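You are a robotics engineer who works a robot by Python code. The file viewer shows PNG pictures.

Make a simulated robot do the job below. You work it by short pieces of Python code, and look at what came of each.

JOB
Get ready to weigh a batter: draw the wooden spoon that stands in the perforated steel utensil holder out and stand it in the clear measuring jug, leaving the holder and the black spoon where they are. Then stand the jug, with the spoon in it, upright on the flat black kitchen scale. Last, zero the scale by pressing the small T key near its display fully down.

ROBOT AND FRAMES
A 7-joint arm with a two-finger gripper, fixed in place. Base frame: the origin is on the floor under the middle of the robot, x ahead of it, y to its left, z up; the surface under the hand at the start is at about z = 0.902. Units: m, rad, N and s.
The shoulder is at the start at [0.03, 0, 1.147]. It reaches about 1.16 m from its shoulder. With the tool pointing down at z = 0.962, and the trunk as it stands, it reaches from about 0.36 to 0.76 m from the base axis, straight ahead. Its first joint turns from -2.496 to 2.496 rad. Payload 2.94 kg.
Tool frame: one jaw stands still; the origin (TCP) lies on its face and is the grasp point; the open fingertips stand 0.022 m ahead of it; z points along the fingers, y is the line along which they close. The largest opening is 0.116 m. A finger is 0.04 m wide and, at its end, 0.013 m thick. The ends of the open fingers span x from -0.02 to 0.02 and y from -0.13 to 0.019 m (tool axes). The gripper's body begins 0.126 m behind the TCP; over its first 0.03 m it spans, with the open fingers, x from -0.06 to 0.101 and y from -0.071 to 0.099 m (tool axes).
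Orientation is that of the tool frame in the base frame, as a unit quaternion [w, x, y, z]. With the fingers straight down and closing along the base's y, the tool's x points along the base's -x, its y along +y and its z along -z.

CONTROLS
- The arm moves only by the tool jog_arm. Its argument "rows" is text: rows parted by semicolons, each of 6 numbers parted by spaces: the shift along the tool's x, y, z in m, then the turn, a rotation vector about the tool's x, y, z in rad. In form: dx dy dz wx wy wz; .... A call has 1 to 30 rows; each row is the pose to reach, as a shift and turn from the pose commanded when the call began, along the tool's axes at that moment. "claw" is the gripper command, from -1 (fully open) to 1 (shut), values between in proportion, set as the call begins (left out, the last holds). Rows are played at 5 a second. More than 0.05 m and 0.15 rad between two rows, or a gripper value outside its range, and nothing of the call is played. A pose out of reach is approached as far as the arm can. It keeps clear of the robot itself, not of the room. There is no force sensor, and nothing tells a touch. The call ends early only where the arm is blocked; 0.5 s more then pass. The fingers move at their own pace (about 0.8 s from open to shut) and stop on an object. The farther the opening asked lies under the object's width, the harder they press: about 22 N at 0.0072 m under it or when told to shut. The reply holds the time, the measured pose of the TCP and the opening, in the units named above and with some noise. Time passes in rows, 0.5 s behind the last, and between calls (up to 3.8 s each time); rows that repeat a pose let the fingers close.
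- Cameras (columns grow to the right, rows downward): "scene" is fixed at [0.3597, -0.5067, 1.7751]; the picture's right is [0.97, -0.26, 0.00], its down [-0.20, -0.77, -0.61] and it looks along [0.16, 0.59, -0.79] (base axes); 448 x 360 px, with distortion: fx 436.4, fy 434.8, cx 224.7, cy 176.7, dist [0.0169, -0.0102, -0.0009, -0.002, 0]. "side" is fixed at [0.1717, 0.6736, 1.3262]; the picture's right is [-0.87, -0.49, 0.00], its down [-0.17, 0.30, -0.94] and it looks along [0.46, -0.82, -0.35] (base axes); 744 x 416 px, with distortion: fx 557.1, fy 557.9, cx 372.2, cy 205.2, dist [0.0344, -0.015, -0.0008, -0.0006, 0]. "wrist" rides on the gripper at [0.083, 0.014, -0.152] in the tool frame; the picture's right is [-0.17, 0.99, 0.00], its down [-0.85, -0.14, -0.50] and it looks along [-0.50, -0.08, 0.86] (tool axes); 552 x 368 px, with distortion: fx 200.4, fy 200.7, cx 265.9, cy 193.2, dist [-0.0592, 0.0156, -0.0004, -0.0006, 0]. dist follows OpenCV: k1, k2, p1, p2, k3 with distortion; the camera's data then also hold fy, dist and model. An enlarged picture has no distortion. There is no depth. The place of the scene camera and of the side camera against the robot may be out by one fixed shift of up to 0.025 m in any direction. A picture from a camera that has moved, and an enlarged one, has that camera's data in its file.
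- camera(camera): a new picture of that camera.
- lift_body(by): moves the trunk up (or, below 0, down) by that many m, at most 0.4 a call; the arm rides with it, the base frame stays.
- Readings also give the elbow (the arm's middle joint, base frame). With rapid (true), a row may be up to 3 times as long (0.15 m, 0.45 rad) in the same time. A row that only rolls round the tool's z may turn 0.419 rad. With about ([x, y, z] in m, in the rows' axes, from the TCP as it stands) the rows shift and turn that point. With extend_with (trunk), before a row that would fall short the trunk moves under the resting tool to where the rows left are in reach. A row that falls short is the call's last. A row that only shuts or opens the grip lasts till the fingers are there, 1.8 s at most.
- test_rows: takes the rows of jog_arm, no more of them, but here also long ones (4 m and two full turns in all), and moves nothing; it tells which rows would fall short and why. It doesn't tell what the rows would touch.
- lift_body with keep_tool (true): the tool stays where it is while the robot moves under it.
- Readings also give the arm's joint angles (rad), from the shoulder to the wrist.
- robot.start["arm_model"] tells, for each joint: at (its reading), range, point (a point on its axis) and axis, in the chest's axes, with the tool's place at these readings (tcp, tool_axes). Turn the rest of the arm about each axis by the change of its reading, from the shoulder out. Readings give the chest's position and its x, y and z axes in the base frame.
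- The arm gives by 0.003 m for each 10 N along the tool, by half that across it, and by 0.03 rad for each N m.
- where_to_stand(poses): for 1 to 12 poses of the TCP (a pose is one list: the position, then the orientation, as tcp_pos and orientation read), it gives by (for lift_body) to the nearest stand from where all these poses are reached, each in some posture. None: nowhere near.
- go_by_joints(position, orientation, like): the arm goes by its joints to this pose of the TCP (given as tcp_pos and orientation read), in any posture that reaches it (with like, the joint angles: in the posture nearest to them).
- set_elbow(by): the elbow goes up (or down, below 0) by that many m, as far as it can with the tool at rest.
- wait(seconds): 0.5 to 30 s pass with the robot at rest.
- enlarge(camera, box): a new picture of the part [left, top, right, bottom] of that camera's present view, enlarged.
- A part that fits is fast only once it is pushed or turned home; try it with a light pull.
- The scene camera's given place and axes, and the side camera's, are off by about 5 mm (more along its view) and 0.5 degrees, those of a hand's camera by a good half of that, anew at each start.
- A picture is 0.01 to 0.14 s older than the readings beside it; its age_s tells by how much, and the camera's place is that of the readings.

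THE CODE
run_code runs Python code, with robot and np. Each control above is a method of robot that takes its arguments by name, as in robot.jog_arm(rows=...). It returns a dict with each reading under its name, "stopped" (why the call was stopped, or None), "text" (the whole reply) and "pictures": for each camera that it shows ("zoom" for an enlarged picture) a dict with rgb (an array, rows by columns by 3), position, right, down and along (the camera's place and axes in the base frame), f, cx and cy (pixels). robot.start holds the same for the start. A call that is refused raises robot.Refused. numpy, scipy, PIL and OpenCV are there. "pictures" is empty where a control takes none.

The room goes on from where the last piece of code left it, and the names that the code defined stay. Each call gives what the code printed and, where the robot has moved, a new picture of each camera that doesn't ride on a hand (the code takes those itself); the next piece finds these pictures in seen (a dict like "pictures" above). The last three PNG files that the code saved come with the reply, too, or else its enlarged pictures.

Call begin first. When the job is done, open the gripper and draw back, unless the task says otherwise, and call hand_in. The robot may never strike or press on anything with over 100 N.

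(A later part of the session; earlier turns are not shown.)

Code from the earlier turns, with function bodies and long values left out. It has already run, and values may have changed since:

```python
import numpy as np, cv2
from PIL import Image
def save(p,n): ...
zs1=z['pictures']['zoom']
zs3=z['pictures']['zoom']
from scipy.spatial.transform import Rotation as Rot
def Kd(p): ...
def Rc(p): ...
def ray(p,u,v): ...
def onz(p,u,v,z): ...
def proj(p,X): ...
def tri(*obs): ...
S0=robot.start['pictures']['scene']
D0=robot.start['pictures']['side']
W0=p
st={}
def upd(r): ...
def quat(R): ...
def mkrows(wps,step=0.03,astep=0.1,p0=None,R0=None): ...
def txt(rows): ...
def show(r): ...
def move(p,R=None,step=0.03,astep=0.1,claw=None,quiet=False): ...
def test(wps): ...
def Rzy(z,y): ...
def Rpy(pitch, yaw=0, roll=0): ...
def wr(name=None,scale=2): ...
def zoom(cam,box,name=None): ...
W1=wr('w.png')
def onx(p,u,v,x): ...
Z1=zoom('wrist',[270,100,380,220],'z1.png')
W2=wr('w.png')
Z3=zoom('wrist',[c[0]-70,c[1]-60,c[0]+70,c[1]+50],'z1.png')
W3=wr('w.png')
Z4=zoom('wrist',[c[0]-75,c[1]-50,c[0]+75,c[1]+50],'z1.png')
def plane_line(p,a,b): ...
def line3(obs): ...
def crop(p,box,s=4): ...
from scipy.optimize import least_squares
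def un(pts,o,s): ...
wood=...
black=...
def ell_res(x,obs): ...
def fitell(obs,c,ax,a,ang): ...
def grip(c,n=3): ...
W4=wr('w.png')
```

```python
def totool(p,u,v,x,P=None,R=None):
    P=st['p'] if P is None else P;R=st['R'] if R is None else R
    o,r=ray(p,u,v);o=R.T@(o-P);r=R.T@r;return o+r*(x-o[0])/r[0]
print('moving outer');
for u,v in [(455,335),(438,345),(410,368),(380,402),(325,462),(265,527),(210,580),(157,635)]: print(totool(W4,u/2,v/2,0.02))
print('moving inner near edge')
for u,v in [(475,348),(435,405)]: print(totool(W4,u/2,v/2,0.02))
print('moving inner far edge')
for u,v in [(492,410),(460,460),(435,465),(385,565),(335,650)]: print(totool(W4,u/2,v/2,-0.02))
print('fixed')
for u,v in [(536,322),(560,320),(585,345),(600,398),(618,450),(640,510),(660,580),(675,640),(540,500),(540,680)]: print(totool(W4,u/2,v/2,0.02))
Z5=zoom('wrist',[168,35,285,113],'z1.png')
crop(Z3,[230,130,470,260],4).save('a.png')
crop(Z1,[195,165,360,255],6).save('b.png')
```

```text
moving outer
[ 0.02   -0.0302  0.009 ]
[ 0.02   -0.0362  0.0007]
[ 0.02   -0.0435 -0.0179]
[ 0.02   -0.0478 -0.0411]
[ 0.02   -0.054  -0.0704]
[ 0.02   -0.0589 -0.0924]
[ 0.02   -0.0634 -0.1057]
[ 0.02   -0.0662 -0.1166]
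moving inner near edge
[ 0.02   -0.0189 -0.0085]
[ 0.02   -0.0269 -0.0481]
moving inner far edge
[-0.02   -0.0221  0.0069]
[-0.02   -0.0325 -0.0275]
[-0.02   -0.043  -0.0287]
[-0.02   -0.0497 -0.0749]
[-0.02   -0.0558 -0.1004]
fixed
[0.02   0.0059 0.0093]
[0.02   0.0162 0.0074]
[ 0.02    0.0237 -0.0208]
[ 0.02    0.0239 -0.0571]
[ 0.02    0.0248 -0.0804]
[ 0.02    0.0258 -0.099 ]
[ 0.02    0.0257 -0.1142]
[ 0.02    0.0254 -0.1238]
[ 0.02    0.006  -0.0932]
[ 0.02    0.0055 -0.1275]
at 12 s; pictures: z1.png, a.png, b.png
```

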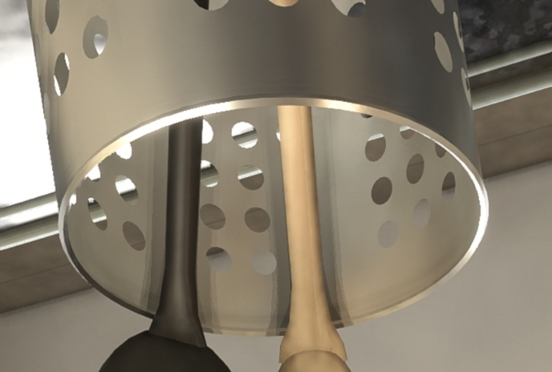

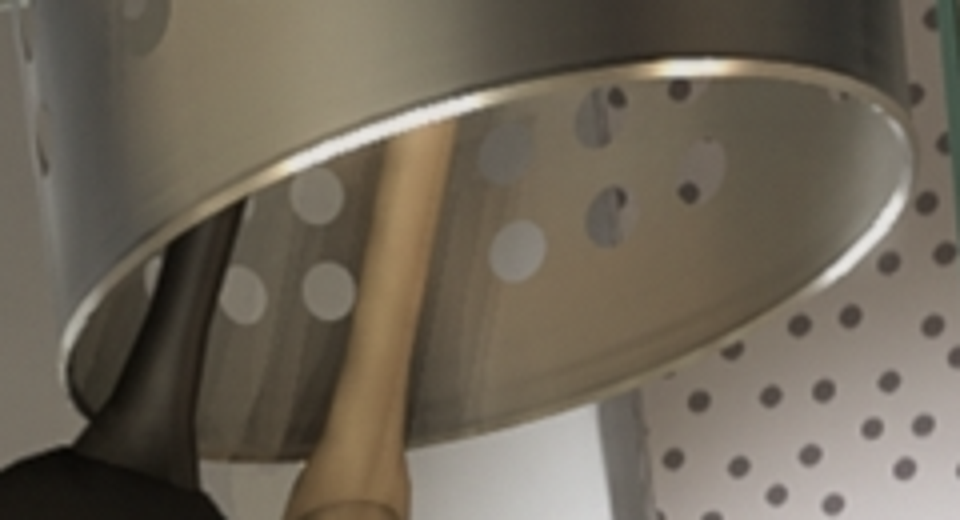

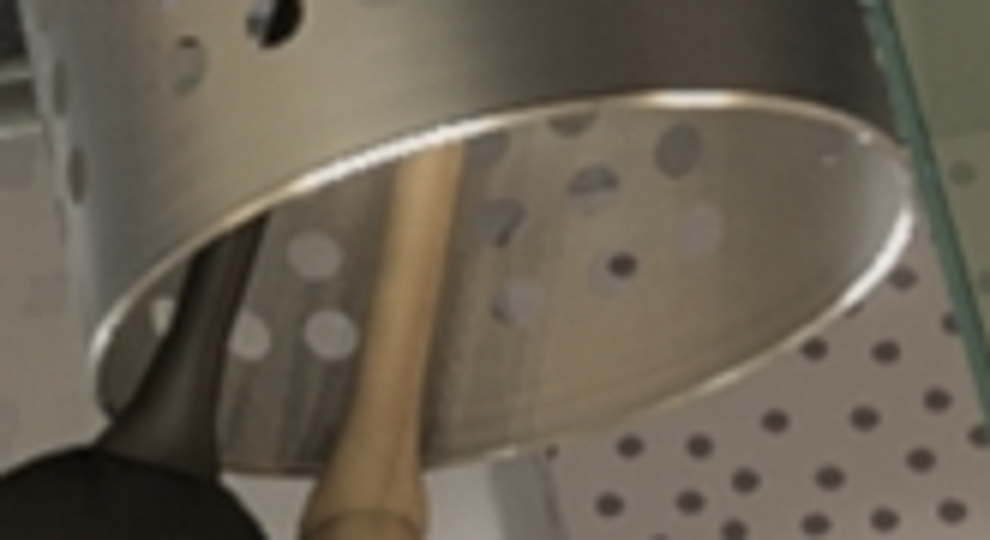

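```python
rimobs=[(Z5,[(62,225),(72,188),(110,149),(160,124),(230,105),(300,101),(360,109),(420,130),(465,165),(485,210),(470,252),(420,295),(360,320),(250,333),(140,313),(90,282)]),
(Z3,un([(65,360),(90,300),(170,228),(300,162),(450,108),(560,80),(700,67),(820,72),(890,108),(911,160),(885,220),(830,275),(700,355),(560,410),(250,460)],(230,130),4)),
(Z1,un([(97,360),(130,300),(230,222),(340,170),(450,132),(560,108),(700,97),(810,108),(890,150),(908,205),(870,275),(790,340),(680,400),(510,455),(270,472)],(195,165),6))]
def circ_res(x,obs):
    res=[]
    th=np.linspace(0,2*np.pi,1441)
    C=np.c_[x[0]+x[3]*np.cos(th),x[1]+x[3]*np.sin(th),np.full_like(th,x[2])]
    for p,pts in obs:
        uv=proj(p,C);dist=np.linalg.norm(np.array(x[:3])-p['position'])
        for q in pts:
            i=np.argmin(np.linalg.norm(uv[:-1]-q,axis=1));t=uv[i+1]-uv[i];t/=np.linalg.norm(t);e=np.array(q)-uv[i]
            res.append((t[0]*e[1]-t[1]*e[0])*dist/p['f'])
    return np.array(res)
def fitcirc(obs,x0):
    f=least_squares(circ_res,x0,args=(obs,),diff_step=1e-4,x_scale=0.01);print('circle',f.x,'rms',np.sqrt(np.mean(f.fun**2)).round(5));return f.x
rim=fitcirc(rimobs,[0.882,0.143,1.032,0.057])
fitcirc(rimobs[:1],[0.882,0.143,1.032,0.057])
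hw=line3([(Z1,*un([(428,160),(385,410)],(195,165),6)),(Z3,*un([(422,140),(375,380)],(230,130),4)),(Z5,(294,110),(308,280))]);print(hw)
hb=line3([(Z1,*un([(228,255),(195,340)],(195,165),6)),(Z3,*un([(205,235),(175,340)],(230,130),4)),(Z5,(185,125),(179,270))]);print(hb)
print('handle width',30/Z5['f']*np.linalg.norm(Z5['position']-[0.91,0.14,1.01]),Z5['f'])
```

```text
circle [0.8783 0.1396 1.0368 0.0585] rms 0.00101
circle [0.6519 0.2189 1.1643 0.0049] rms 2e-05
(array([0.9355, 0.125 , 1.05  ]), array([ 0.5577, -0.2537,  0.7903]), array([-0.0011,  0.0012, -0.0001]), array([ 0.0039, -0.0042,  0.0002]))
(array([0.906 , 0.087 , 1.0498]), array([ 0.4544, -0.4399,  0.7746]), array([-0.0023,  0.0023, -0.    ]), array([-0.0285,  0.0303, -0.002 ]))
handle width 0.011303352575313503 891.5
at 12 s; pictures: none, as the robot has not moved
```

```python
Sz=zoom('scene',[330,92,405,152]); Image.fromarray(Sz['rgb']).resize((Sz['rgb'].shape[1]*2,Sz['rgb'].shape[0]*2),Image.BICUBIC).save('a.png'); print(Sz['rgb'].shape)
```

```text
(358, 448, 3)
at 12 s; pictures: a.png
```

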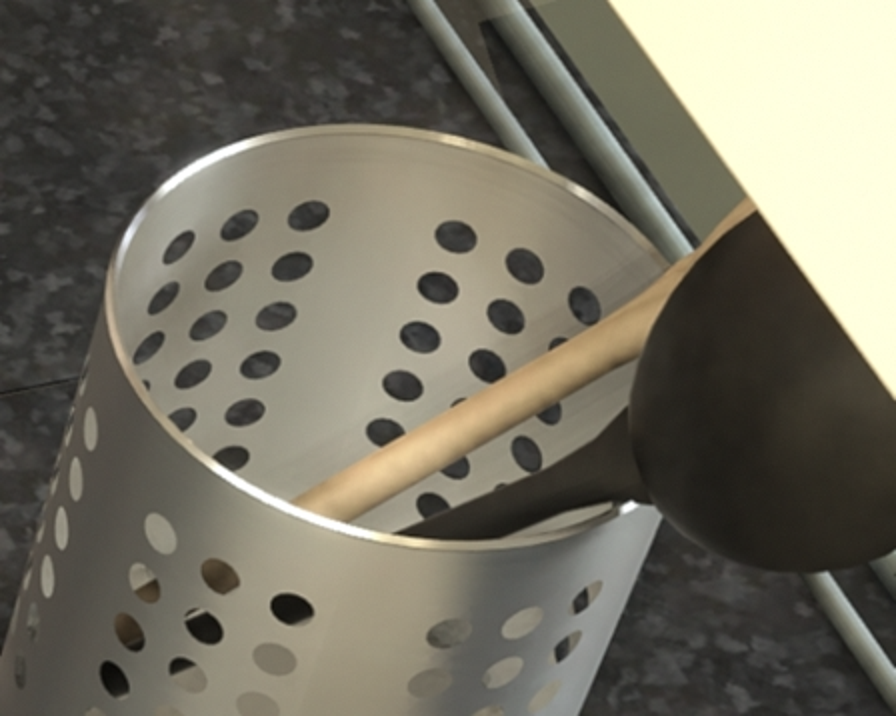

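```python
def shifted(p,d):
    q=dict(p);q['position']=np.array(p['position'])+d;return q
srim=un([(111,300),(125,240),(165,190),(240,146),(350,129),(460,141),(560,180),(640,237),(625,508),(560,536),(470,546),(380,537),(290,510),(210,464),(150,403),(120,350)],(0,0),2)
f=least_squares(lambda d:np.r_[circ_res(rim,[(shifted(Sz,d),srim)]),0.02*d],[0.01,0.01,0.01],diff_step=1e-2,x_scale=0.01);print(f.x,np.std(f.fun));dS=f.x
Szc=shifted(Sz,dS)
hw=line3([(Z1,*un([(428,160),(385,410)],(195,165),6)),(Z3,*un([(422,140),(375,380)],(230,130),4)),(Z5,(294,110),(308,280)),(Szc,*un([(322,508),(600,345)],(0,0),2))]);print(hw)
hb=line3([(Z1,*un([(228,255),(195,340)],(195,165),6)),(Z3,*un([(205,235),(175,340)],(230,130),4)),(Z5,(185,125),(179,270)),(Szc,*un([(440,535),(570,477)],(0,0),2))]);print(hb)
for h in (hw,hb):
    for z in (1.037,1.0,0.91):
        X=h[0]+h[1]*(z-h[0][2])/h[1][2];print(z,X,np.linalg.norm(X[:2]-rim[:2]))
```

```text
[0.0071 0.0154 0.0004] 0.0001628873816170735
(array([0.9335, 0.1253, 1.05  ]), array([ 0.5518, -0.2535,  0.7945]), array([-0.0015,  0.0008,  0.0003,  0.0005]), array([ 0.002 , -0.0059,  0.0018,  0.0023]))
(array([0.9026, 0.0883, 1.0498]), array([ 0.4049, -0.4325,  0.8056]), array([-0.0031,  0.0014,  0.0007,  0.0011]), array([-0.0461,  0.0145,  0.0113,  0.0227]))
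1.037 [0.9245 0.1295 1.037 ] 0.04731745343062019
1.0 [0.8988 0.1413 1.    ] 0.02058999372275963
0.91 [0.8363 0.17   0.91  ] 0.05182183624703928
1.037 [0.8962 0.0951 1.037 ] 0.04799760429458701
1.0 [0.8776 0.115  1.    ] 0.024678422144578216
0.91 [0.8324 0.1633 0.91  ] 0.05165728448373074
at 12 s; pictures: none, as the robot has not moved
```

```python
move([0.66,0.07,1.19],Rpy(60,0),quiet=True)
P=np.array([0.62,0.05,1.17]);xr=D0['position']-P;xr/=np.linalg.norm(xr)
z=np.array([0.8,0,-0.6]);z-=xr*(z@xr);z/=np.linalg.norm(z);Rcal=np.array([xr,np.cross(z,xr),z]).T
print(Rcal);test([(P,Rcal)])
```

```text
[[-0.572   0.5846  0.5754]
 [ 0.7957  0.225   0.5624]
 [ 0.1993  0.7795 -0.5939]]
every row is in reach
at 14 s; pictures: scene, side
```

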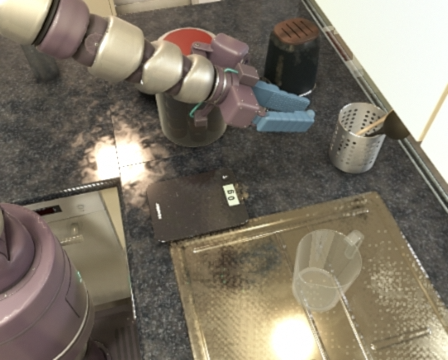

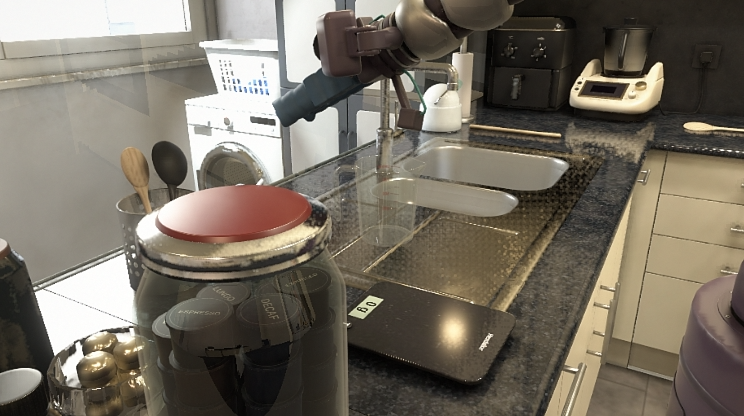

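```python
move(P,Rcal)
robot.wait(seconds=0.5)
r=upd(robot.wait(seconds=0.5));Pc,Rc_=st['p'].copy(),st['R'].copy()
c=proj(D0,P-0.04*Rcal[:,2]-0.02*Rcal[:,1])[0];print(c)
F1=zoom('side',[c[0]-90,c[1]-55,c[0]+90,c[1]+55],'z1.png')
W5=wr('w.png')
c=proj(W5,[0.89,0.13,1.01])[0];print(c)
Z6=zoom('wrist',[c[0]-70,c[1]-55,c[0]+70,c[1]+55],'z2.png')
```

```text
t 17.3 tcp [0.6199, 0.0492, 1.171] z [ 0.5763  0.5589 -0.5963] y [0.5822 0.2312 0.7795] open 0.0229 stopped None 
  q [-0.007, 0.065, 0.435, 0.447, 0.0, 0.201, 0.614] elbow [0.2397, -0.1703, 1.4351] trunk [-0.175, 0.315]
[340.168  113.2801]
[294.2548 171.0508]
at 18 s; pictures: scene, side, z1.png, w.png, z2.png
```

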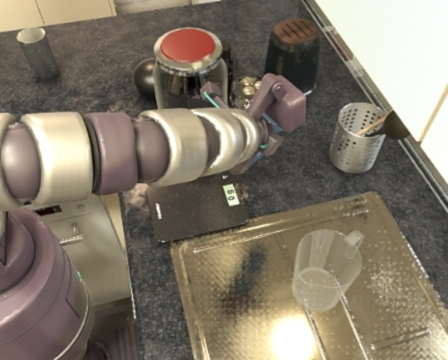

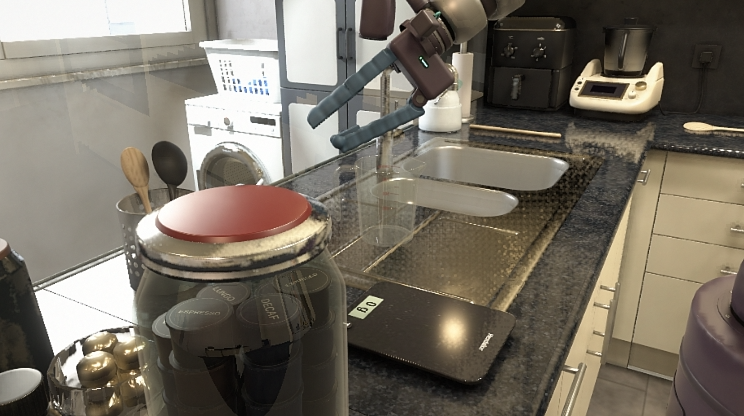

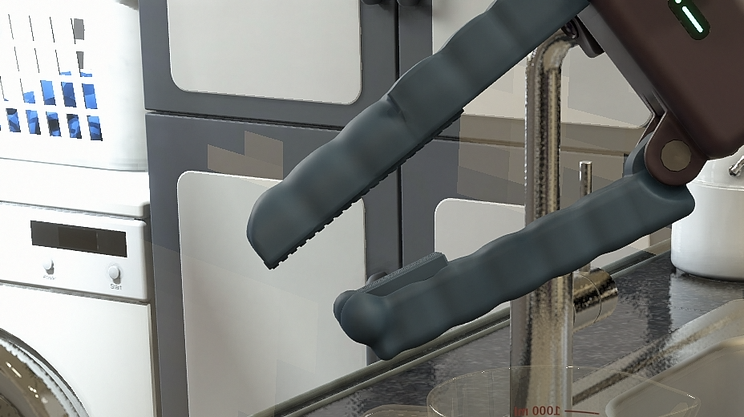

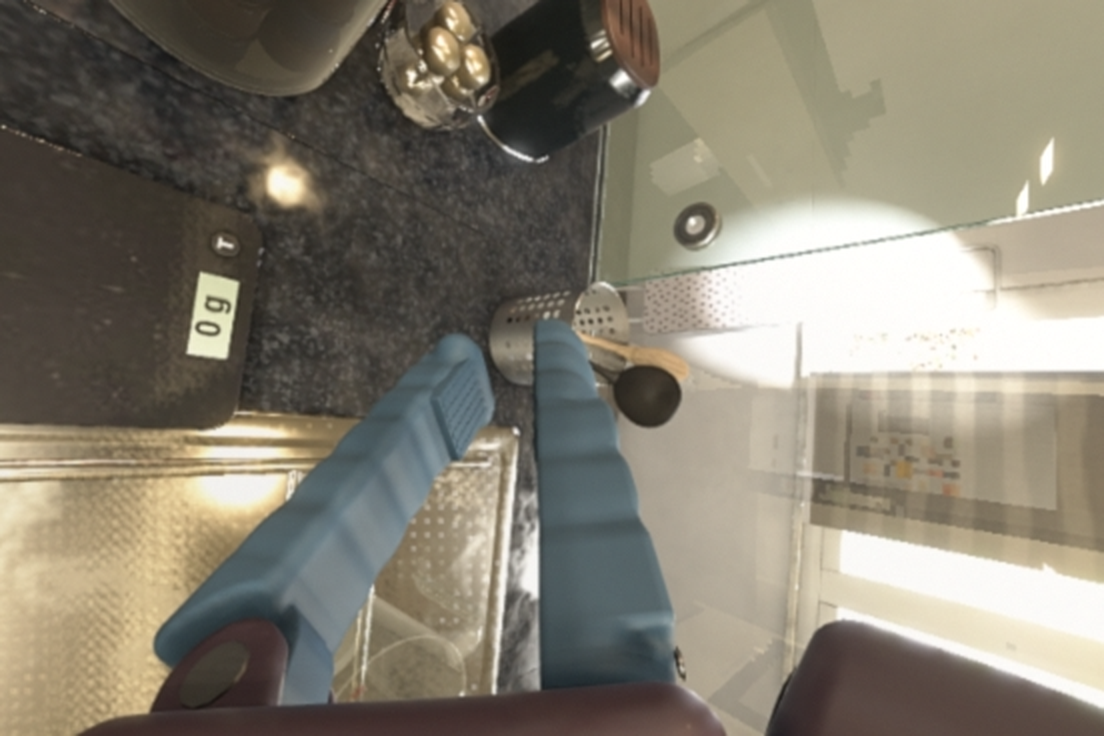

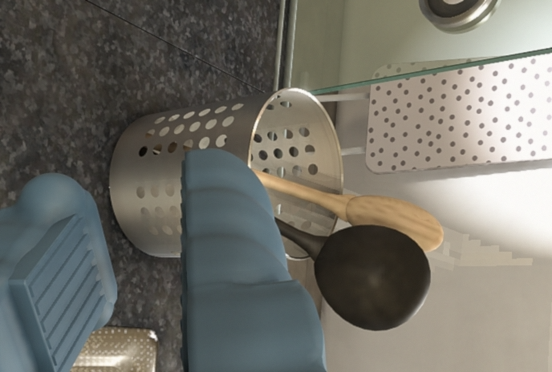

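```python
fixed_px=[(272,269),(247,235),(252,205),(282,180),(320,148),(345,127),(390,90),(440,50),(500,0),(585,5),(465,105),(462,115),(370,190)]
mov_px=[(334,305),(340,294),(368,285),(378,272),(437,252),(447,260),(500,237),(622,178),(695,200),(690,218),(590,262),(490,310),(440,337),(385,360),(370,346),(345,335)]
for name,L in (('fixed',fixed_px),('moving',mov_px)):
    print(name,[tuple(np.round(totool(F1,u,v,0.0,Pc,Rc_)[1:]*1000,1)) for u,v in L].__repr__().replace('np.float64',''))
print('pivot',totool(F1,676,155,0.02,Pc,Rc_))
Z7=zoom('wrist',[70,95,150,195],'z1.png')
```

```text
fixed [((-15.8), (3.3)), ((-0.7), (2.6)), ((6.4), (-5.7)), ((6.6), (-19.8)), ((6.9), (-37.8)), ((7.0), (-49.6)), ((7.1), (-70.6)), ((6.9), (-93.8)), ((7.2), (-121.9)), ((-13.3), (-145.3)), ((-13.9), (-88.7)), ((-16.0), (-85.6)), ((-16.0), (-42.5))]
moving [((-40.0), (-6.0)), ((-38.3), (-10.2)), ((-42.1), (-20.3)), ((-40.8), (-26.1)), ((-48.7), (-47.6)), ((-53.3), (-48.6)), ((-59.0), (-69.1)), ((-70.4), (-117.8)), ((-93.8), (-134.3)), ((-97.8), (-128.8)), ((-87.0), (-89.6)), ((-77.5), (-49.6)), ((-73.6), (-28.9)), ((-67.3), (-7.8)), ((-59.9), (-6.8)), ((-51.0), (-2.2))]
pivot [ 0.02   -0.0744 -0.1353]
at 18 s; pictures: z1.png
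```

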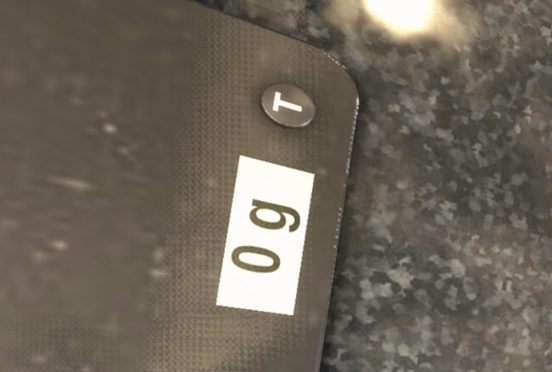

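```python
crop(Z6,[235,75,455,345],4).save('a.png')
crop(W0,[270,105,350,155],10).save('b.png')
crop(F1,[220,150,480,380],4).save('c.png')
```

```text
at 18 s; pictures: a.png, b.png, c.png
```

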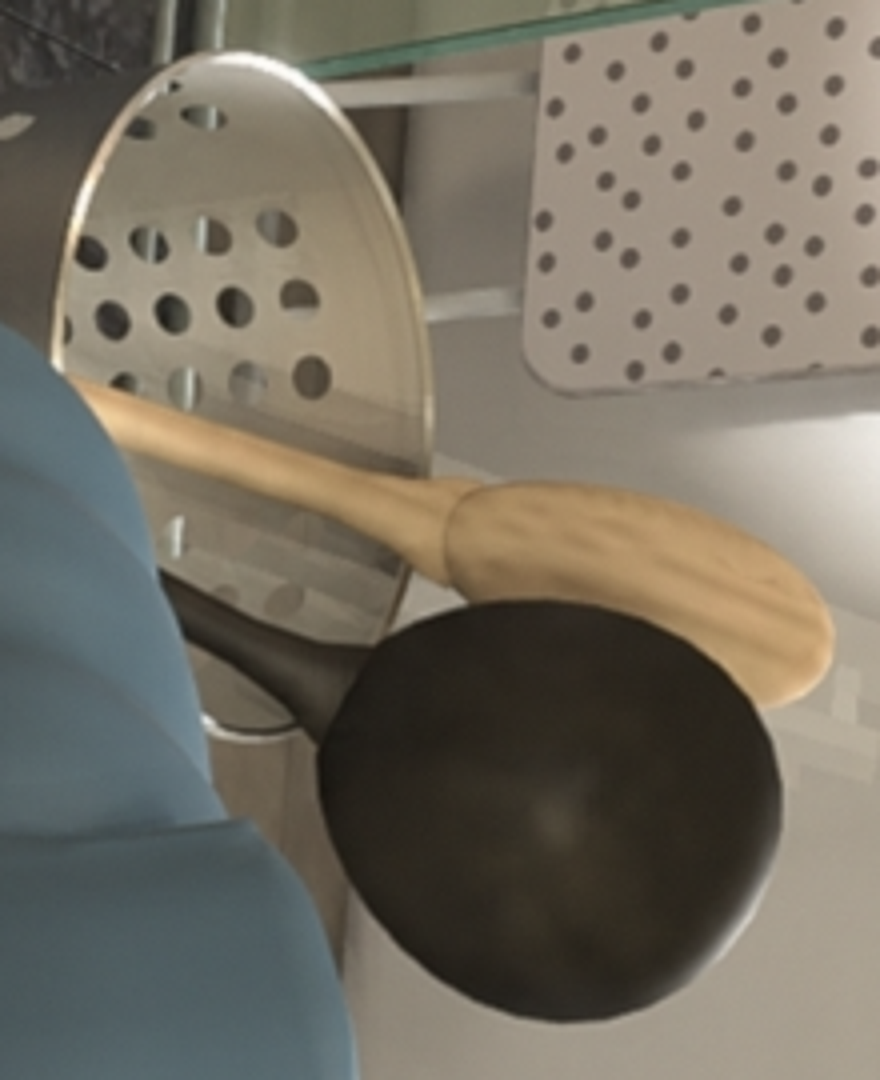

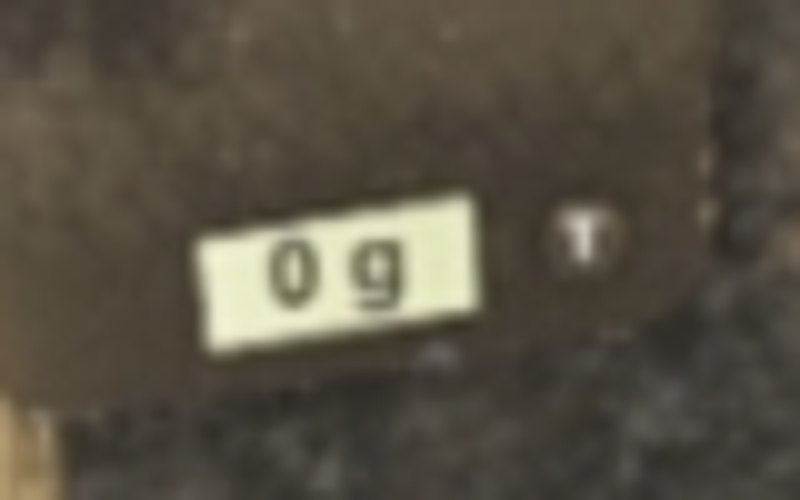

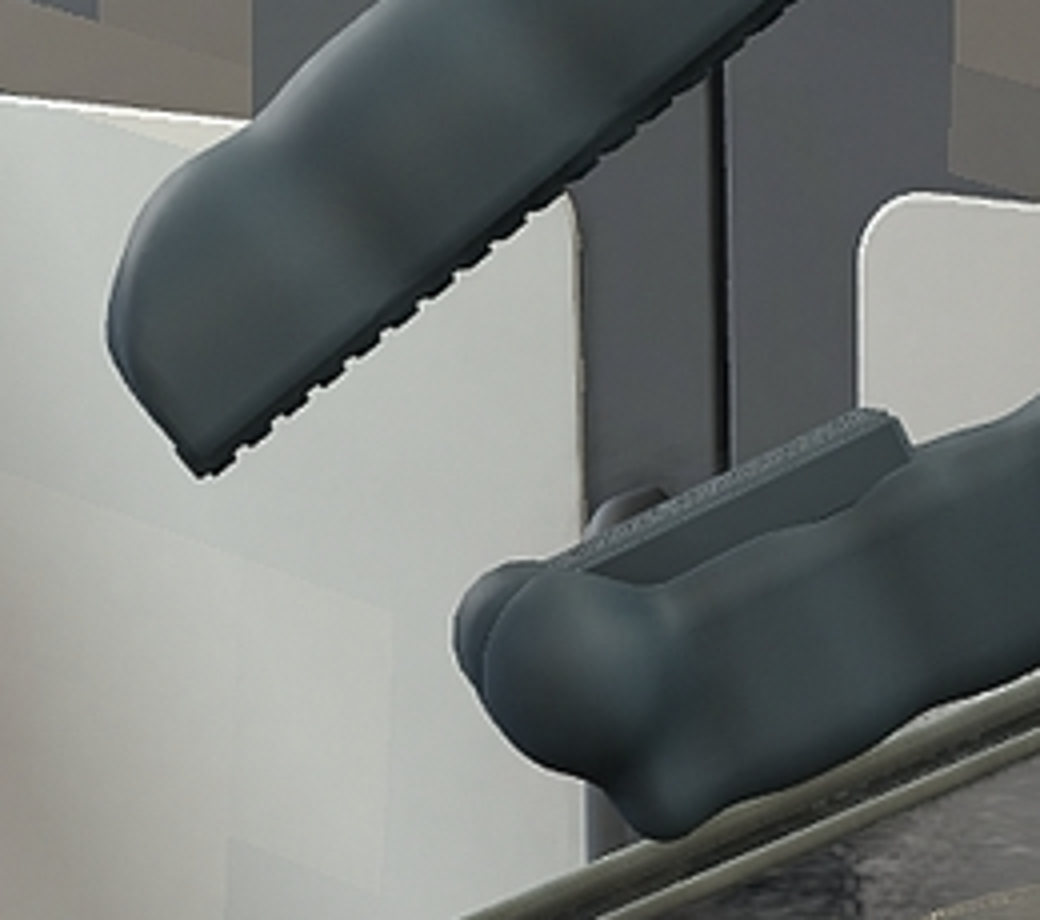

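```python
def adj(p,dt,dr,camframe=True):
    q=dict(p);R=Rc(p);q['position']=np.array(p['position'])+(R@dt if camframe else dt);R=R@Rot.from_rotvec(dr).as_matrix()
    q['right'],q['down'],q['along']=R.T;return q
o6=((235,75),4)
wood2=wood+[(Z6,un([(443,545),(462,500),(520,482),(600,488),(690,510),(770,547),(820,595),(835,640),(820,685),(770,710),(468,598)],*o6)),
 (zs1,un([(180,113),(110,145),(74,225),(80,320),(120,430),(185,530),(290,580),(380,550),(401,430),(385,300),(330,190),(255,127)],(255,40),5))]
black2=black+[(Z6,un([(365,650),(440,612),(540,598),(640,617),(720,668),(770,735),(783,810),(765,890),(710,965),(640,1010),(560,1024),(470,995),(390,925),(335,840),(318,755)],*o6)),
 (zs1,un([(560,40),(480,70),(432,140),(428,230),(460,360),(520,465),(595,538),(740,565),(805,500),(841,380),(830,260),(775,145),(670,65)],(255,40),5))]
rim2=rimobs+[(Z6,un([(58,340),(70,240),(105,150),(160,82),(230,58),(300,82),(360,150),(405,245),(428,350),(428,450),(400,600),(290,733),(240,738)],*o6)),(Sz,srim),
 (zs1,un([(28,800),(60,750),(150,690),(250,645),(450,603),(560,594),(760,595),(880,622),(80,860),(200,888)],(255,40),5))]
b0=lambda u,v: un([(u,v)],(270,105),10)[0]
pts={'T':[(W0,*b0(582,240)),(Z7,288,105),(zs3,288,89)],
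'd1':[(W0,*b0(194,240)),(Z7,216,305),(zs3,301,182)],'d2':[(W0,*b0(470,192)),(Z7,240,155),(zs3,282,117)],'d3':[(W0,*b0(482,311)),(Z7,314,174)],'d4':[(W0,*b0(208,355)),(Z7,293,315),(zs3,333,176)],
'knob':[(W1,379.5,190.8),(W2,373.3,103.5),(W3,364.8,116),(W5,347.3,112)]}
def kind(p):
    P=np.array(p['position'])
    return 'scene' if np.linalg.norm(P-S0['position'])<1e-3 else 'side' if np.linalg.norm(P-D0['position'])<1e-3 else 'wrist'
def cal(p,x=None):
    x=CAL if x is None else x;k=kind(p)
    if k=='wrist': return adj(p,x[0:3],x[3:6])
    if k=='scene': return adj(p,x[6:9]+x[9:12],x[12:15],False)
    return adj(p,x[6:9]+x[15:18],x[18:21],False)
Rw=np.array([[-0.17,0.99,0],[-0.85,-0.14,-0.5],[-0.5,-0.08,0.86]]).T
def rays(p,P):
    K,d=Kd(p);n=cv2.undistortPointsIter(np.array(P,float)[:,None],K,d,None,None,(3,50,1e-9))[:,0]
    r=np.c_[n,np.ones(len(n))]@Rc(p).T;return np.array(p['position']),r/np.linalg.norm(r,axis=1)[:,None]
def ell_res(x,obs):
    c=x[:3];R=Rot.from_rotvec(x[3:6]).as_matrix();a=x[6:9];res=[]
    for p,P in obs:
        o,r=rays(p,P);o2=R.T@(o-c)/a;r2=r@R/a;r2/=np.linalg.norm(r2,axis=1)[:,None]
        q=o2-r2*(r2@o2)[:,None];d=np.linalg.norm(q,axis=1);n=q/d[:,None];res.append((d-1)/np.linalg.norm(n/a,axis=1))
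    return np.concatenate(res)
def circ_res(x,obs): return ell_res(np.r_[x[:3],0,0,0,x[3],x[3],1e-5],obs)
def full(x):
    C=lambda obs:[(cal(o[0],x),)+tuple(o[1:]) for o in obs]
    r=[circ_res(x[21:25],C(rim2))/0.001,ell_res(np.r_[x[25:32],0.003,x[32]],C(wood2))/0.001,ell_res(np.r_[x[33:40],0.003,x[40]],C(black2))/0.0015]
    for k,obs in pts.items():
        ob=C(obs);X=tri(*ob)[0]
        for p,u,v in ob:
            o,d=ray(p,u,v);r.append(((X-o)-d*((X-o)@d))/(0.002 if k=='knob' else 0.0007))
    r+=[x[0:3]/0.003,x[3:6]/0.004,x[6:9]/0.02,x[9:12]/0.005,x[12:15]/0.007,x[15:18]/0.005,x[18:21]/0.007,[((Rw@x[0:3])[1]+0.0035)/0.001]]
    return np.concatenate(r)
Rwd=Rzy([0.51,-0.27,0.82],[-0.76,0.29,0.57]);Rbk=Rzy([0.42,-0.38,0.83],[-0.9,-0.11,0.41])
x0=np.r_[np.zeros(21),rim,0.953,0.118,1.073,Rot.from_matrix(Rwd).as_rotvec(),0.021,0.036,0.921,0.0755,1.074,Rot.from_matrix(Rbk).as_rotvec(),0.035,0.04]
f=least_squares(full,x0,x_scale=0.01);CAL=f.x[:21].copy();X=f.x
print('rms',np.std(f.fun));print('wrist',Rw@X[0:3],X[3:6],'scene',X[6:9]+X[9:12],X[12:15],'side',X[6:9]+X[15:18],X[18:21])
rim=X[21:25];print('rim',rim)
Ew=np.r_[X[25:32],0.003,X[32]];Eb=np.r_[X[33:40],0.003,X[40]]
for E in (Ew,Eb): print(E[:3],E[6:],Rot.from_rotvec(E[3:6]).as_matrix().T)
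C=lambda obs:[(cal(o[0]),)+tuple(o[1:]) for o in obs]
for k,obs in pts.items(): print(k,tri(*C(obs)))
hw=line3(C([(Z1,*un([(428,160),(385,410)],(195,165),6)),(Z3,*un([(422,140),(375,380)],(230,130),4)),(Z5,(294,110),(308,280)),(Sz,*un([(322,508),(600,345)],(0,0),2)),(Z6,*un([(110,415),(340,495)],*o6))]));print(hw)
hb=line3(C([(Z1,*un([(228,255),(195,340)],(195,165),6)),(Z3,*un([(205,235),(175,340)],(230,130),4)),(Z5,(185,125),(179,270)),(Sz,*un([(440,535),(570,477)],(0,0),2))]));print(hb)
```

```text
rms 0.56755322958366
wrist [ 0.0041 -0.0041 -0.0001] [-0.0045  0.0015 -0.0017] scene [0.0122 0.0065 0.0008] [ 0.0014 -0.0079  0.0011] side [0.0188 0.0045 0.0026] [-0.0021 -0.0087 -0.0053]
rim [0.877  0.136  1.0349 0.0588]
[0.9506 0.1139 1.0721] [0.0202 0.003  0.0367] [[ 0.3853  0.9219  0.0408]
 [-0.7443  0.2843  0.6043]
 [ 0.5455 -0.2632  0.7957]]
[0.9189 0.0717 1.0731] [0.0356 0.003  0.0397] [[ 0.0858  0.8994  0.4286]
 [-0.8978 -0.1167  0.4246]
 [ 0.4319 -0.4212  0.7975]]
T (array([0.535 , 0.1394, 0.9221]), [0.0005, 0.0003, 0.0002])
d1 (array([0.5227, 0.0546, 0.9199]), [0.0005, 0.0005, 0.0002])
d2 (array([0.5228, 0.1152, 0.9204]), [0.0011, 0.0005, 0.0011])
d3 (array([0.5444, 0.113 , 0.9341]), [0.0011, 0.0011])
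d4 (array([0.5477, 0.0548, 0.9189]), [0.0015, 0.0008, 0.0009])
knob (array([1.0809, 0.354 , 1.0554]), [0.0018, 0.0009, 0.0005, 0.0015])
(array([0.9329, 0.1209, 1.05  ]), array([ 0.5567, -0.2541,  0.7909]), array([-0.0006,  0.0006,  0.0003,  0.0004, -0.0007]), array([ 0.0073, -0.001 ,  0.0025,  0.002 , -0.0105]))
(array([0.9017, 0.0836, 1.0498]), array([ 0.4098, -0.4315,  0.8037]), array([-0.0024,  0.0011,  0.0005,  0.0008]), array([-0.0437,  0.0167,  0.0094,  0.0196]))
at 18 s; pictures: none, as the robot has not moved
```

```python
from scipy.optimize import differential_evolution, minimize
FIX=np.array([(0,22),(15,21),(22,13),(22.5,-126),(0,-126)])/1000
MOV0=np.array([(-24,12.7),(-22.4,8.5),(-25,-7.4),(-32.8,-29),(-37.4,-30),(-43,-50),(-54.5,-99),(-78,-115),(-82,-110),(-71,-71),(-61.6,-31),(-57.7,-10),(-51.4,11),(-44,12),(-35,16.5)])/1000
PIV=np.array([-0.0585,-0.1166])
def movpoly(op):
    a=np.arcsin((0.0585-0.0229)/0.13)-np.arcsin((0.0585-op)/0.13);c,s=np.cos(a),np.sin(a);d=MOV0-PIV
    return PIV+np.c_[c*d[:,0]-s*d[:,1],s*d[:,0]+c*d[:,1]]
def sdpoly(P,V):
    E=np.roll(V,-1,0)-V;W=P[:,None]-V[None];t=np.clip((W*E).sum(2)/(E*E).sum(1),0,1);D=W-t[...,None]*E;d=np.sqrt((D*D).sum(2).min(1))
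    V2=np.roll(V,-1,0);cond=(V[None,:,1]>P[:,None,1])!=(V2[None,:,1]>P[:,None,1])
    xi=V[None,:,0]+(P[:,None,1]-V[None,:,1])*E[None,:,0]/np.where(E[:,1]==0,1e-12,E[:,1])[None]
    ins=(cond&(P[:,None,0]<xi)).sum(1)%2==1
    return np.where(ins,-d,d)
def sdfin(Pw,p,R,V,hw_):
    L=(Pw-p)@R;a=sdpoly(L[:,1:],V);b=np.abs(L[:,0])-hw_
    return np.minimum(np.maximum(a,b),0)+np.hypot(np.maximum(a,0),np.maximum(b,0))
def ellpts(E,n=28):
    R=Rot.from_rotvec(E[3:6]).as_matrix();th=np.linspace(0,2*np.pi,n,endpoint=False)
    return np.vstack([E[:3]+s*(np.outer(np.cos(th),R[:,0])*E[6]+np.outer(np.sin(th),R[:,2])*E[8]) for s in (1,0.6)])
def linepts(h,z0,z1,n): return np.array([h[0]+h[1]*(z-h[0][2])/h[1][2] for z in np.linspace(z0,z1,n)])
WH=linepts(hw,0.96,1.033,25);BH=linepts(hb,0.96,1.03,20);WHead=ellpts(Ew);BHead=ellpts(Eb)
def collar(E,h,w):
    R=Rot.from_rotvec(E[3:6]).as_matrix();c=h[0]+h[1]*(1.045-h[0][2])/h[1][2];c2=c-0.012*h[1]
    return np.array([c+w*R[:,0],c-w*R[:,0],c2+.65*w*R[:,0],c2-.65*w*R[:,0]])
BHead=np.vstack([BHead,collar(Eb,hb,0.011)]);WHead=np.vstack([WHead,collar(Ew,hw,0.012)])
th=np.linspace(0,2*np.pi,72,endpoint=False)
HOLD=np.vstack([np.c_[rim[0]+rim[3]*np.cos(th),rim[1]+rim[3]*np.sin(th),np.full(72,z)] for z in (1.035,1.025,1.015,1.005,0.99)])
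def clear(p,R,op,which):
    fs={'f':(FIX,0.02),'m':(movpoly(op),0.022)}
    both=lambda P:np.minimum(sdfin(P,p,R,*fs['f']),sdfin(P,p,R,*fs['m']))
    dw=sdfin(WH,p,R,*fs[which]);i=dw.argmin();e=1e-4
    g=np.array([sdfin(WH[i:i+1]+e*v,p,R,*fs[which])[0]-dw[i] for v in np.eye(3)])/e
    return dict(wood=dw[i]-0.0052,black=both(BH).min()-0.005,bhead=both(BHead).min()-0.002,whead=both(WHead).min()-0.002,hold=both(HOLD).min()-0.0015,n=g,zc=WH[i,2])
tang=np.array([0.2,0.98,0])
def wristr(p,R): w=p-0.263*R[:,2];return np.hypot(w[0],w[1])
def pose(x,roll0,which):
    R=Rpy(x[0],x[1],roll0+x[2]);op=x[6]
    ref=np.array([0,0.011,0.018]) if which=='f' else np.r_[0,movpoly(op)[-1]]
    return np.array(x[3:6])-R@ref,R,op
def cost(x,roll0,which):
    p,R,op=pose(x,roll0,which);c=clear(p,R,op,which)
    m=min(c['wood']*1.3,c['black'],c['bhead']*0.7,c['whead'],c['hold']*0.8)
    return -m+0.05*max(0,0.8-c['n']@tang)+0.5*max(0,wristr(p,R)-0.76)+0.5*max(0,c['wood']-0.006)
import time
for roll0,which in ((0,'m'),(0,'f'),(180,'f')):
    t0=time.time()
    r=differential_evolution(cost,[(30,75),(-35,10),(-35,35),(0.88,0.93),(0.10,0.135),(0.99,1.04),(0.06,0.116)],args=(roll0,which),popsize=8,maxiter=60,seed=1,polish=False)
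    p,R,op=pose(r.x,roll0,which);print(roll0,which,r.x,r.fun,wristr(p,R),{k:np.round(v,4) for k,v in clear(p,R,op,which).items()},time.time()-t0)
```

```text
0 m [ 64.492  -13.2243   1.1162   0.8995   0.112    1.0295   0.1158] -0.003781302143596275 0.7595461220971915 {'wood': np.float64(0.0041), 'black': np.float64(0.0038), 'bhead': np.float64(0.006), 'whead': np.float64(0.0075), 'hold': np.float64(0.0058), 'n': array([ 0.6074,  0.7148, -0.3452]), 'zc': np.float64(1.0056)} 11.32163381576538
0 f [63.402  -6.2655  1.7674  0.9023  0.1226  1.0291  0.1104] -0.005569146828131754 0.6659134626224389 {'wood': np.float64(0.0043), 'black': np.float64(0.0058), 'bhead': np.float64(0.0082), 'whead': np.float64(0.0077), 'hold': np.float64(0.0094), 'n': array([ 0.686 ,  0.677 , -0.2774]), 'zc': np.float64(1.0087)} 11.30256199836731
180 f [ 65.7756 -34.905  -10.4689   0.8969   0.1186   1.0322   0.0865] -0.00601007223948366 0.744718645260162 {'wood': np.float64(0.0048), 'black': np.float64(0.0062), 'bhead': np.float64(0.0086), 'whead': np.float64(0.0099), 'hold': np.float64(0.0092), 'n': array([ 0.6844,  0.682 , -0.2684]), 'zc': np.float64(1.0087)} 9.907428741455078
at 18 s; pictures: none, as the robot has not moved
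```

```python
def cost2(y,pitch,yaw,need):
    x=np.r_[pitch,yaw,y,0.116];p,R,op=pose(x,0,'f');c=clear(p,R,op,'f')
    m=min(c['wood']*1.3,c['black'],c['bhead']*0.7,c['whead'],c['hold']*0.8)
    return -m+0.2*max(0,need-c['n']@tang)+0.5*max(0,c['wood']-0.006)
res={}
for pitch,yaw in ((45,-10),(45,-22),(52,-15),(52,-28),(60,-20),(60,-32)):
    r=differential_evolution(cost2,[(-25,25),(0.89,0.92),(0.105,0.13),(1.0,1.04)],args=(pitch,yaw,0.87),popsize=8,maxiter=35,seed=1,polish=False)
    p,R,op=pose(np.r_[pitch,yaw,r.x,0.116],0,'f');res[pitch,yaw]=(p,R)
    print(pitch,yaw,r.x,round(r.fun,4),round(wristr(p,R),3),' '.join('%s=%s'%(k,np.round(v,4)) for k,v in clear(p,R,op,'f').items()))
```

```text
45 -10 [13.6284  0.9027  0.1174  1.0136] -0.0023 0.718 wood=0.0019 black=0.0023 bhead=0.0037 whead=0.0032 hold=0.0055 n=[ 0.6253  0.7603 -0.1861] zc=1.03
45 -22 [4.0169 0.902  0.1166 1.0147] -0.0022 0.736 wood=0.0017 black=0.0022 bhead=0.0059 whead=0.003 hold=0.0061 n=[ 0.6217  0.7615 -0.1942] zc=1.03
52 -15 [9.1863 0.9059 0.1146 1.0136] -0.0009 0.707 wood=0.0007 black=0.0009 bhead=0.0033 whead=0.0013 hold=0.0024 n=[ 0.6414  0.7581 -0.1426] zc=1.0026
52 -28 [4.3162 0.9056 0.1113 1.0195] -0.002 0.734 wood=0.0018 black=0.0021 bhead=0.003 whead=0.002 hold=0.0027 n=[ 0.5837  0.774  -0.258 ] zc=1.0056
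60 -20 [4.3072 0.9078 0.1126 1.023 ] -0.0022 0.7 wood=0.0018 black=0.0022 bhead=0.0038 whead=0.0022 hold=0.0028 n=[ 0.6493  0.7559 -0.1195] zc=1.0087
60 -32 [-1.7028  0.9061  0.1119  1.0233] -0.0026 0.732 wood=0.002 black=0.0026 bhead=0.0039 whead=0.0029 hold=0.0053 n=[ 0.5648  0.8274 -0.0548] zc=1.0087
at 18 s; pictures: none, as the robot has not moved
```

```python
tipW=hw[0]+hw[1]*(0.911-hw[0][2])/hw[1][2];cW=hw[0]+hw[1]*(1.035-hw[0][2])/hw[1][2]
az0=np.arctan2(*(cW[:2]-rim[:2])[::-1]);rc=np.linalg.norm(cW[:2]-rim[:2]);print(tipW,cW,np.degrees(az0),rc,np.linalg.norm(Ew[:3]-tipW))
WH0,WHead0=WH.copy(),WHead.copy()
def setaz(daz):
    global WH,WHead,tang
    a=az0+np.radians(daz);c=np.r_[rim[:2]+rc*np.array([np.cos(a),np.sin(a)]),1.035];d=(c-tipW)/np.linalg.norm(c-tipW)
    k=np.cross(hw[1],d);Rr=Rot.from_rotvec(k/max(1e-9,np.linalg.norm(k))*np.arcsin(np.linalg.norm(k)))
    WH=tipW+Rr.apply(WH0-tipW);WHead=tipW+Rr.apply(WHead0-tipW);tang=np.array([-np.sin(a),np.cos(a),0]);return tipW+Rr.apply(Ew[:3]-tipW)
PIT,YAW=55,-22
setaz(0)
r=differential_evolution(cost2,[(-10,15),(0.89,0.92),(0.105,0.13),(1.0,1.04)],args=(PIT,YAW,0.76),popsize=10,maxiter=40,seed=1,polish=False)
pA,RA,op=pose(np.r_[PIT,YAW,r.x,0.116],0,'f');print(r.x,pA,RA)
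def rep(p,R,op=0.116,w='f'): print(np.round(p,4),' '.join('%s=%s'%(k,np.round(v,4)) for k,v in clear(p,R,op,w).items()))
for b in (0.06,0.04,0.02,0.01,0): rep(pA-b*RA[:,2],RA)
for daz in (5,10,20,30,36):
    hc=setaz(daz)
    def c3(p):
        c=clear(p,RA,0.116,'f')
        return -min(c['black'],c['bhead']*0.7,c['whead']*1.2,c['hold']*0.8,0.008)+3*abs(c['wood'])+0.03*max(0,0.9-c['n']@tang)+0.02*abs(p[2]-pA[2])
    r=differential_evolution(c3,[(pA[0]-0.015,pA[0]+0.02),(pA[1],pA[1]+0.045),(pA[2]-0.015,pA[2]+0.005)],popsize=8,maxiter=30,seed=1,polish=False)
    print(daz,'head',hc,'d',r.x-pA);rep(r.x,RA)
setaz(0)
```

```text
[0.835  0.1655 0.911 ] [0.9223 0.1257 1.035 ] -12.784481268615481 0.04648233425928624 0.20486694589039428
[6.443  0.906  0.1128 1.0213] [0.8876 0.1085 1.0306] [[-0.4864  0.4319  0.7595]
 [ 0.3176  0.8972 -0.3069]
 [-0.814   0.0919 -0.5736]]
[0.842  0.1269 1.065 ] wood=0.0521 black=0.0419 bhead=0.039 whead=0.0563 hold=0.0181 n=[ 0.8193 -0.0889 -0.566 ] zc=1.0056
[0.8572 0.1208 1.0536] wood=0.0328 black=0.0223 bhead=0.0196 whead=0.0366 hold=0.0181 n=[ 0.8342  0.0275 -0.5506] zc=1.0056
[0.8724 0.1146 1.0421] wood=0.0152 black=0.0048 bhead=0.0042 whead=0.0175 hold=0.0181 n=[ 0.8127  0.3525 -0.4652] zc=1.0056
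[0.88   0.1116 1.0363] wood=0.0083 black=0.0025 bhead=0.0036 whead=0.0092 hold=0.0108 n=[ 0.7469  0.5146 -0.4215] zc=1.0056
[0.8876 0.1085 1.0306] wood=0.0019 black=0.0025 bhead=0.0036 whead=0.0026 hold=0.0031 n=[ 0.6222  0.6418 -0.4545] zc=1.0056
5 head [0.952  0.1189 1.0726] d [-0.0014  0.0049 -0.0074]
[0.8862 0.1134 1.0232] wood=-0.0 black=0.0045 bhead=0.007 whead=0.0037 hold=0.0071 n=[ 0.4435  0.8477 -0.3014] zc=0.9999
10 head [0.9529 0.1241 1.0733] d [-0.001   0.0075 -0.0093]
[0.8866 0.116  1.0213] wood=-0.0 black=0.0066 bhead=0.0098 whead=0.0055 hold=0.0087 n=[0.4478 0.8938 0.0871] zc=1.0002
20 head [0.9538 0.1344 1.075 ] d [-0.0001  0.013  -0.0098]
[0.8875 0.1215 1.0208] wood=0.0 black=0.0115 bhead=0.0154 whead=0.0073 hold=0.0092 n=[ 0.1371  0.9351 -0.3238] zc=0.9981
30 head [0.953  0.1447 1.0772] d [ 0.0005  0.0183 -0.0056]
[0.8881 0.1268 1.025 ] wood=0.0 black=0.0171 bhead=0.0201 whead=0.0066 hold=0.012 n=[ 0.236   0.9504 -0.2005] zc=1.0024
36 head [0.9517 0.1507 1.0787] d [ 0.0012  0.0215 -0.0043]
[0.8888 0.13   1.0263] wood=0.0 black=0.0204 bhead=0.0224 whead=0.0067 hold=0.0121 n=[ 0.0858  0.9186 -0.383 ] zc=1.0032
at 18 s; pictures: none, as the robot has not moved
```

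```python
setaz(0)
def cost3(y,pitch,yaw,need):
    x=np.r_[pitch,yaw,y,0.116];p,R,op=pose(x,180,'f');c=clear(p,R,op,'f')
    cb=min(clear(p-0.01*R[:,2],R,op,'f')[k]*w for k,w in (('black',1),('bhead',0.7)))
    m=min(c['wood']*1.3,c['black'],c['bhead']*0.7,c['whead'],c['hold']*0.8,cb)
    return -m+0.03*max(0,need-c['n']@tang)+0.5*max(0,c['wood']-0.006)
for pitch,yaw in ((45,-25),(55,-20),(55,-32),(62,-35)):
    r=differential_evolution(cost3,[(-15,15),(0.89,0.92),(0.105,0.13),(1.005,1.04)],args=(pitch,yaw,0.85),popsize=10,maxiter=50,seed=2,polish=False,tol=1e-4)
    p,R,op=pose(np.r_[pitch,yaw,r.x,0.116],180,'f');res[pitch,yaw]=(p,R)
    print(pitch,yaw,r.x,round(r.fun,4),round(wristr(p,R),3));rep(p,R)
    print(robot.where_to_stand(poses=[list(p)+quat(R),[0.955,0.125,1.075]+quat(Rpy(63,-18,180))])['text'])
```

```text
45 -25 [-0.2705  0.8942  0.1183  1.0215] -0.0038 0.749
[0.8873 0.1336 1.0342] wood=0.0029 black=0.0054 bhead=0.0054 whead=0.0046 hold=0.0161 n=[ 0.6331  0.728  -0.2696] zc=1.03
by: 0.2
55 -20 [1.9129 0.9007 0.1162 1.0261] -0.0026 0.718
[0.8908 0.1315 1.0368] wood=0.002 black=0.0026 bhead=0.0043 whead=0.0029 hold=0.013 n=[ 0.6211  0.7323 -0.2902] zc=1.0056
by: 0.1
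55 -32 [-4.0314  0.8972  0.1155  1.0267] -0.0039 0.749
[0.8901 0.1328 1.0364] wood=0.0046 black=0.0039 bhead=0.0056 whead=0.0039 hold=0.0155 n=[ 0.6643  0.721  -0.2081] zc=1.0056
by: 0.2
62 -35 [-8.7009  0.8963  0.1182  1.0285] -0.0054 0.749
[0.8889 0.1367 1.0355] wood=0.0041 black=0.0054 bhead=0.0083 whead=0.0077 hold=0.0111 n=[ 0.6547  0.7237 -0.2307] zc=1.0056
by: 0.1
at 18 s; pictures: scene, side
```

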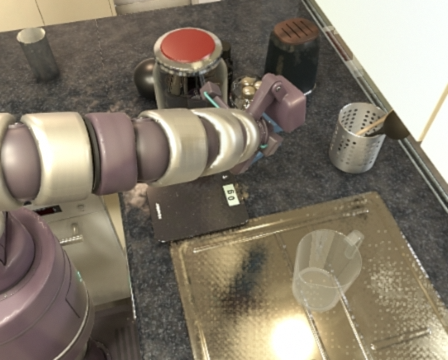

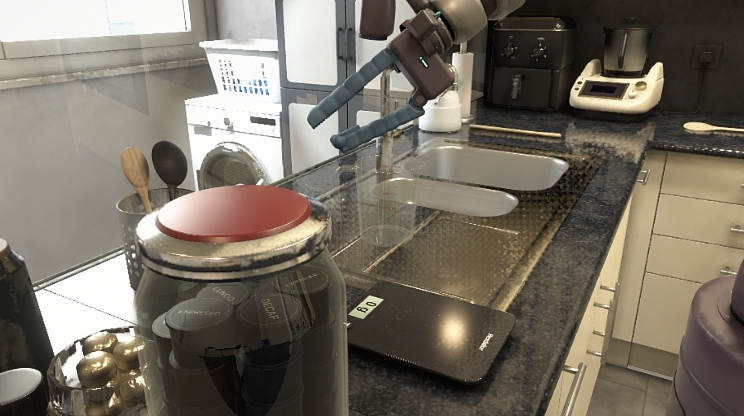

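```python
print('knife top',tri(*C([(S0,296,33),(W1,475,154),(W0,495,251)])))
print('knife top edges',[onz(cal(S0),u,v,1.12) for u,v in [(272,36),(298,48),(319,35)]])
print('big jar lid',tri(*C([(S0,187,45),(D0,234,211)])))
print('jar edges',[onz(cal(S0),u,v,1.12) for u,v in [(152,55),(190,76),(222,52)]])
print('gold jar',tri(*C([(S0,252,90),(W0,434,178),(W1,465,68)])))
print('wall',[onz(cal(W5),u/2,v/2,0.902) for u,v in [(590,270),(600,130)]])
grip(-1,5)
R1=Rpy(62,0,180)
print(Rot.from_matrix(st['R'].T@R1).as_rotvec())
test([([0.66,0.06,1.18],Rpy(60,0,90)),([0.70,0.08,1.18],Rpy(60,0,135)),([0.72,0.1,1.18],R1)])
test([([0.66,0.06,1.18],Rpy(60,0,-90)),([0.70,0.08,1.18],Rpy(60,0,-135)),([0.72,0.1,1.18],R1)])
print(Rot.from_matrix(Rpy(60,0,0).T@st['R']).as_rotvec())
```

```text
knife top (array([0.8192, 0.4653, 1.0748]), [0.0068, 0.0017, 0.0059])
knife top edges [array([0.7264, 0.3967, 1.12  ]), array([0.7722, 0.3327, 1.12  ]), array([0.8423, 0.3693, 1.12  ])]
big jar lid (array([0.5035, 0.3586, 1.1622]), [0.0011, 0.0011])
jar edges [array([0.4215, 0.3989, 1.12  ]), array([0.494 , 0.2983, 1.12  ]), array([0.5881, 0.3663, 1.12  ])]
gold jar (array([0.677 , 0.3813, 0.9629]), [0.0031, 0.0011, 0.0024])
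wall [array([1.024 , 0.2866, 0.902 ]), array([1.0197, 0.5405, 0.902 ])]
opening 0.1156 None
[-0.6822 -0.3272  1.6788]
every row is in reach
every row is in reach
[-0.3346  0.6212  1.3268]
at 21 s; pictures: scene, side
```

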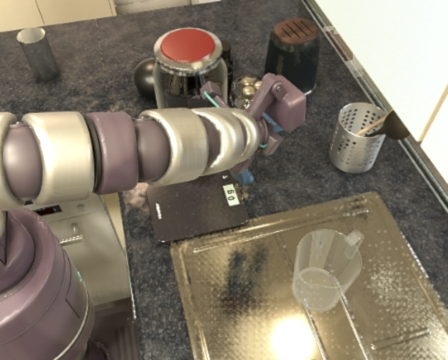

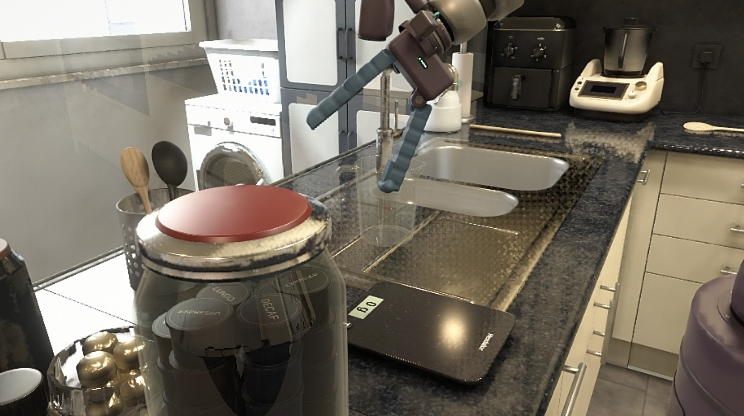

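```python
move([0.70,0.08,1.18],Rpy(62,0,135),quiet=True)
move([0.76,0.11,1.15],Rpy(62,-10,180))
W6=wr('w.png')
```

```text
t 26.4 tcp [0.759, 0.1101, 1.1487] z [ 0.865  -0.1617 -0.4749] y [-0.1824 -0.9832  0.0025] open 0.1156 stopped None 
  q [-0.747, 0.12, 0.476, 0.419, 0.895, -0.304, 1.74] elbow [0.3401, 0.0237, 1.3946] trunk [-0.175, 0.315]
at 26 s; pictures: scene, side, w.png
```

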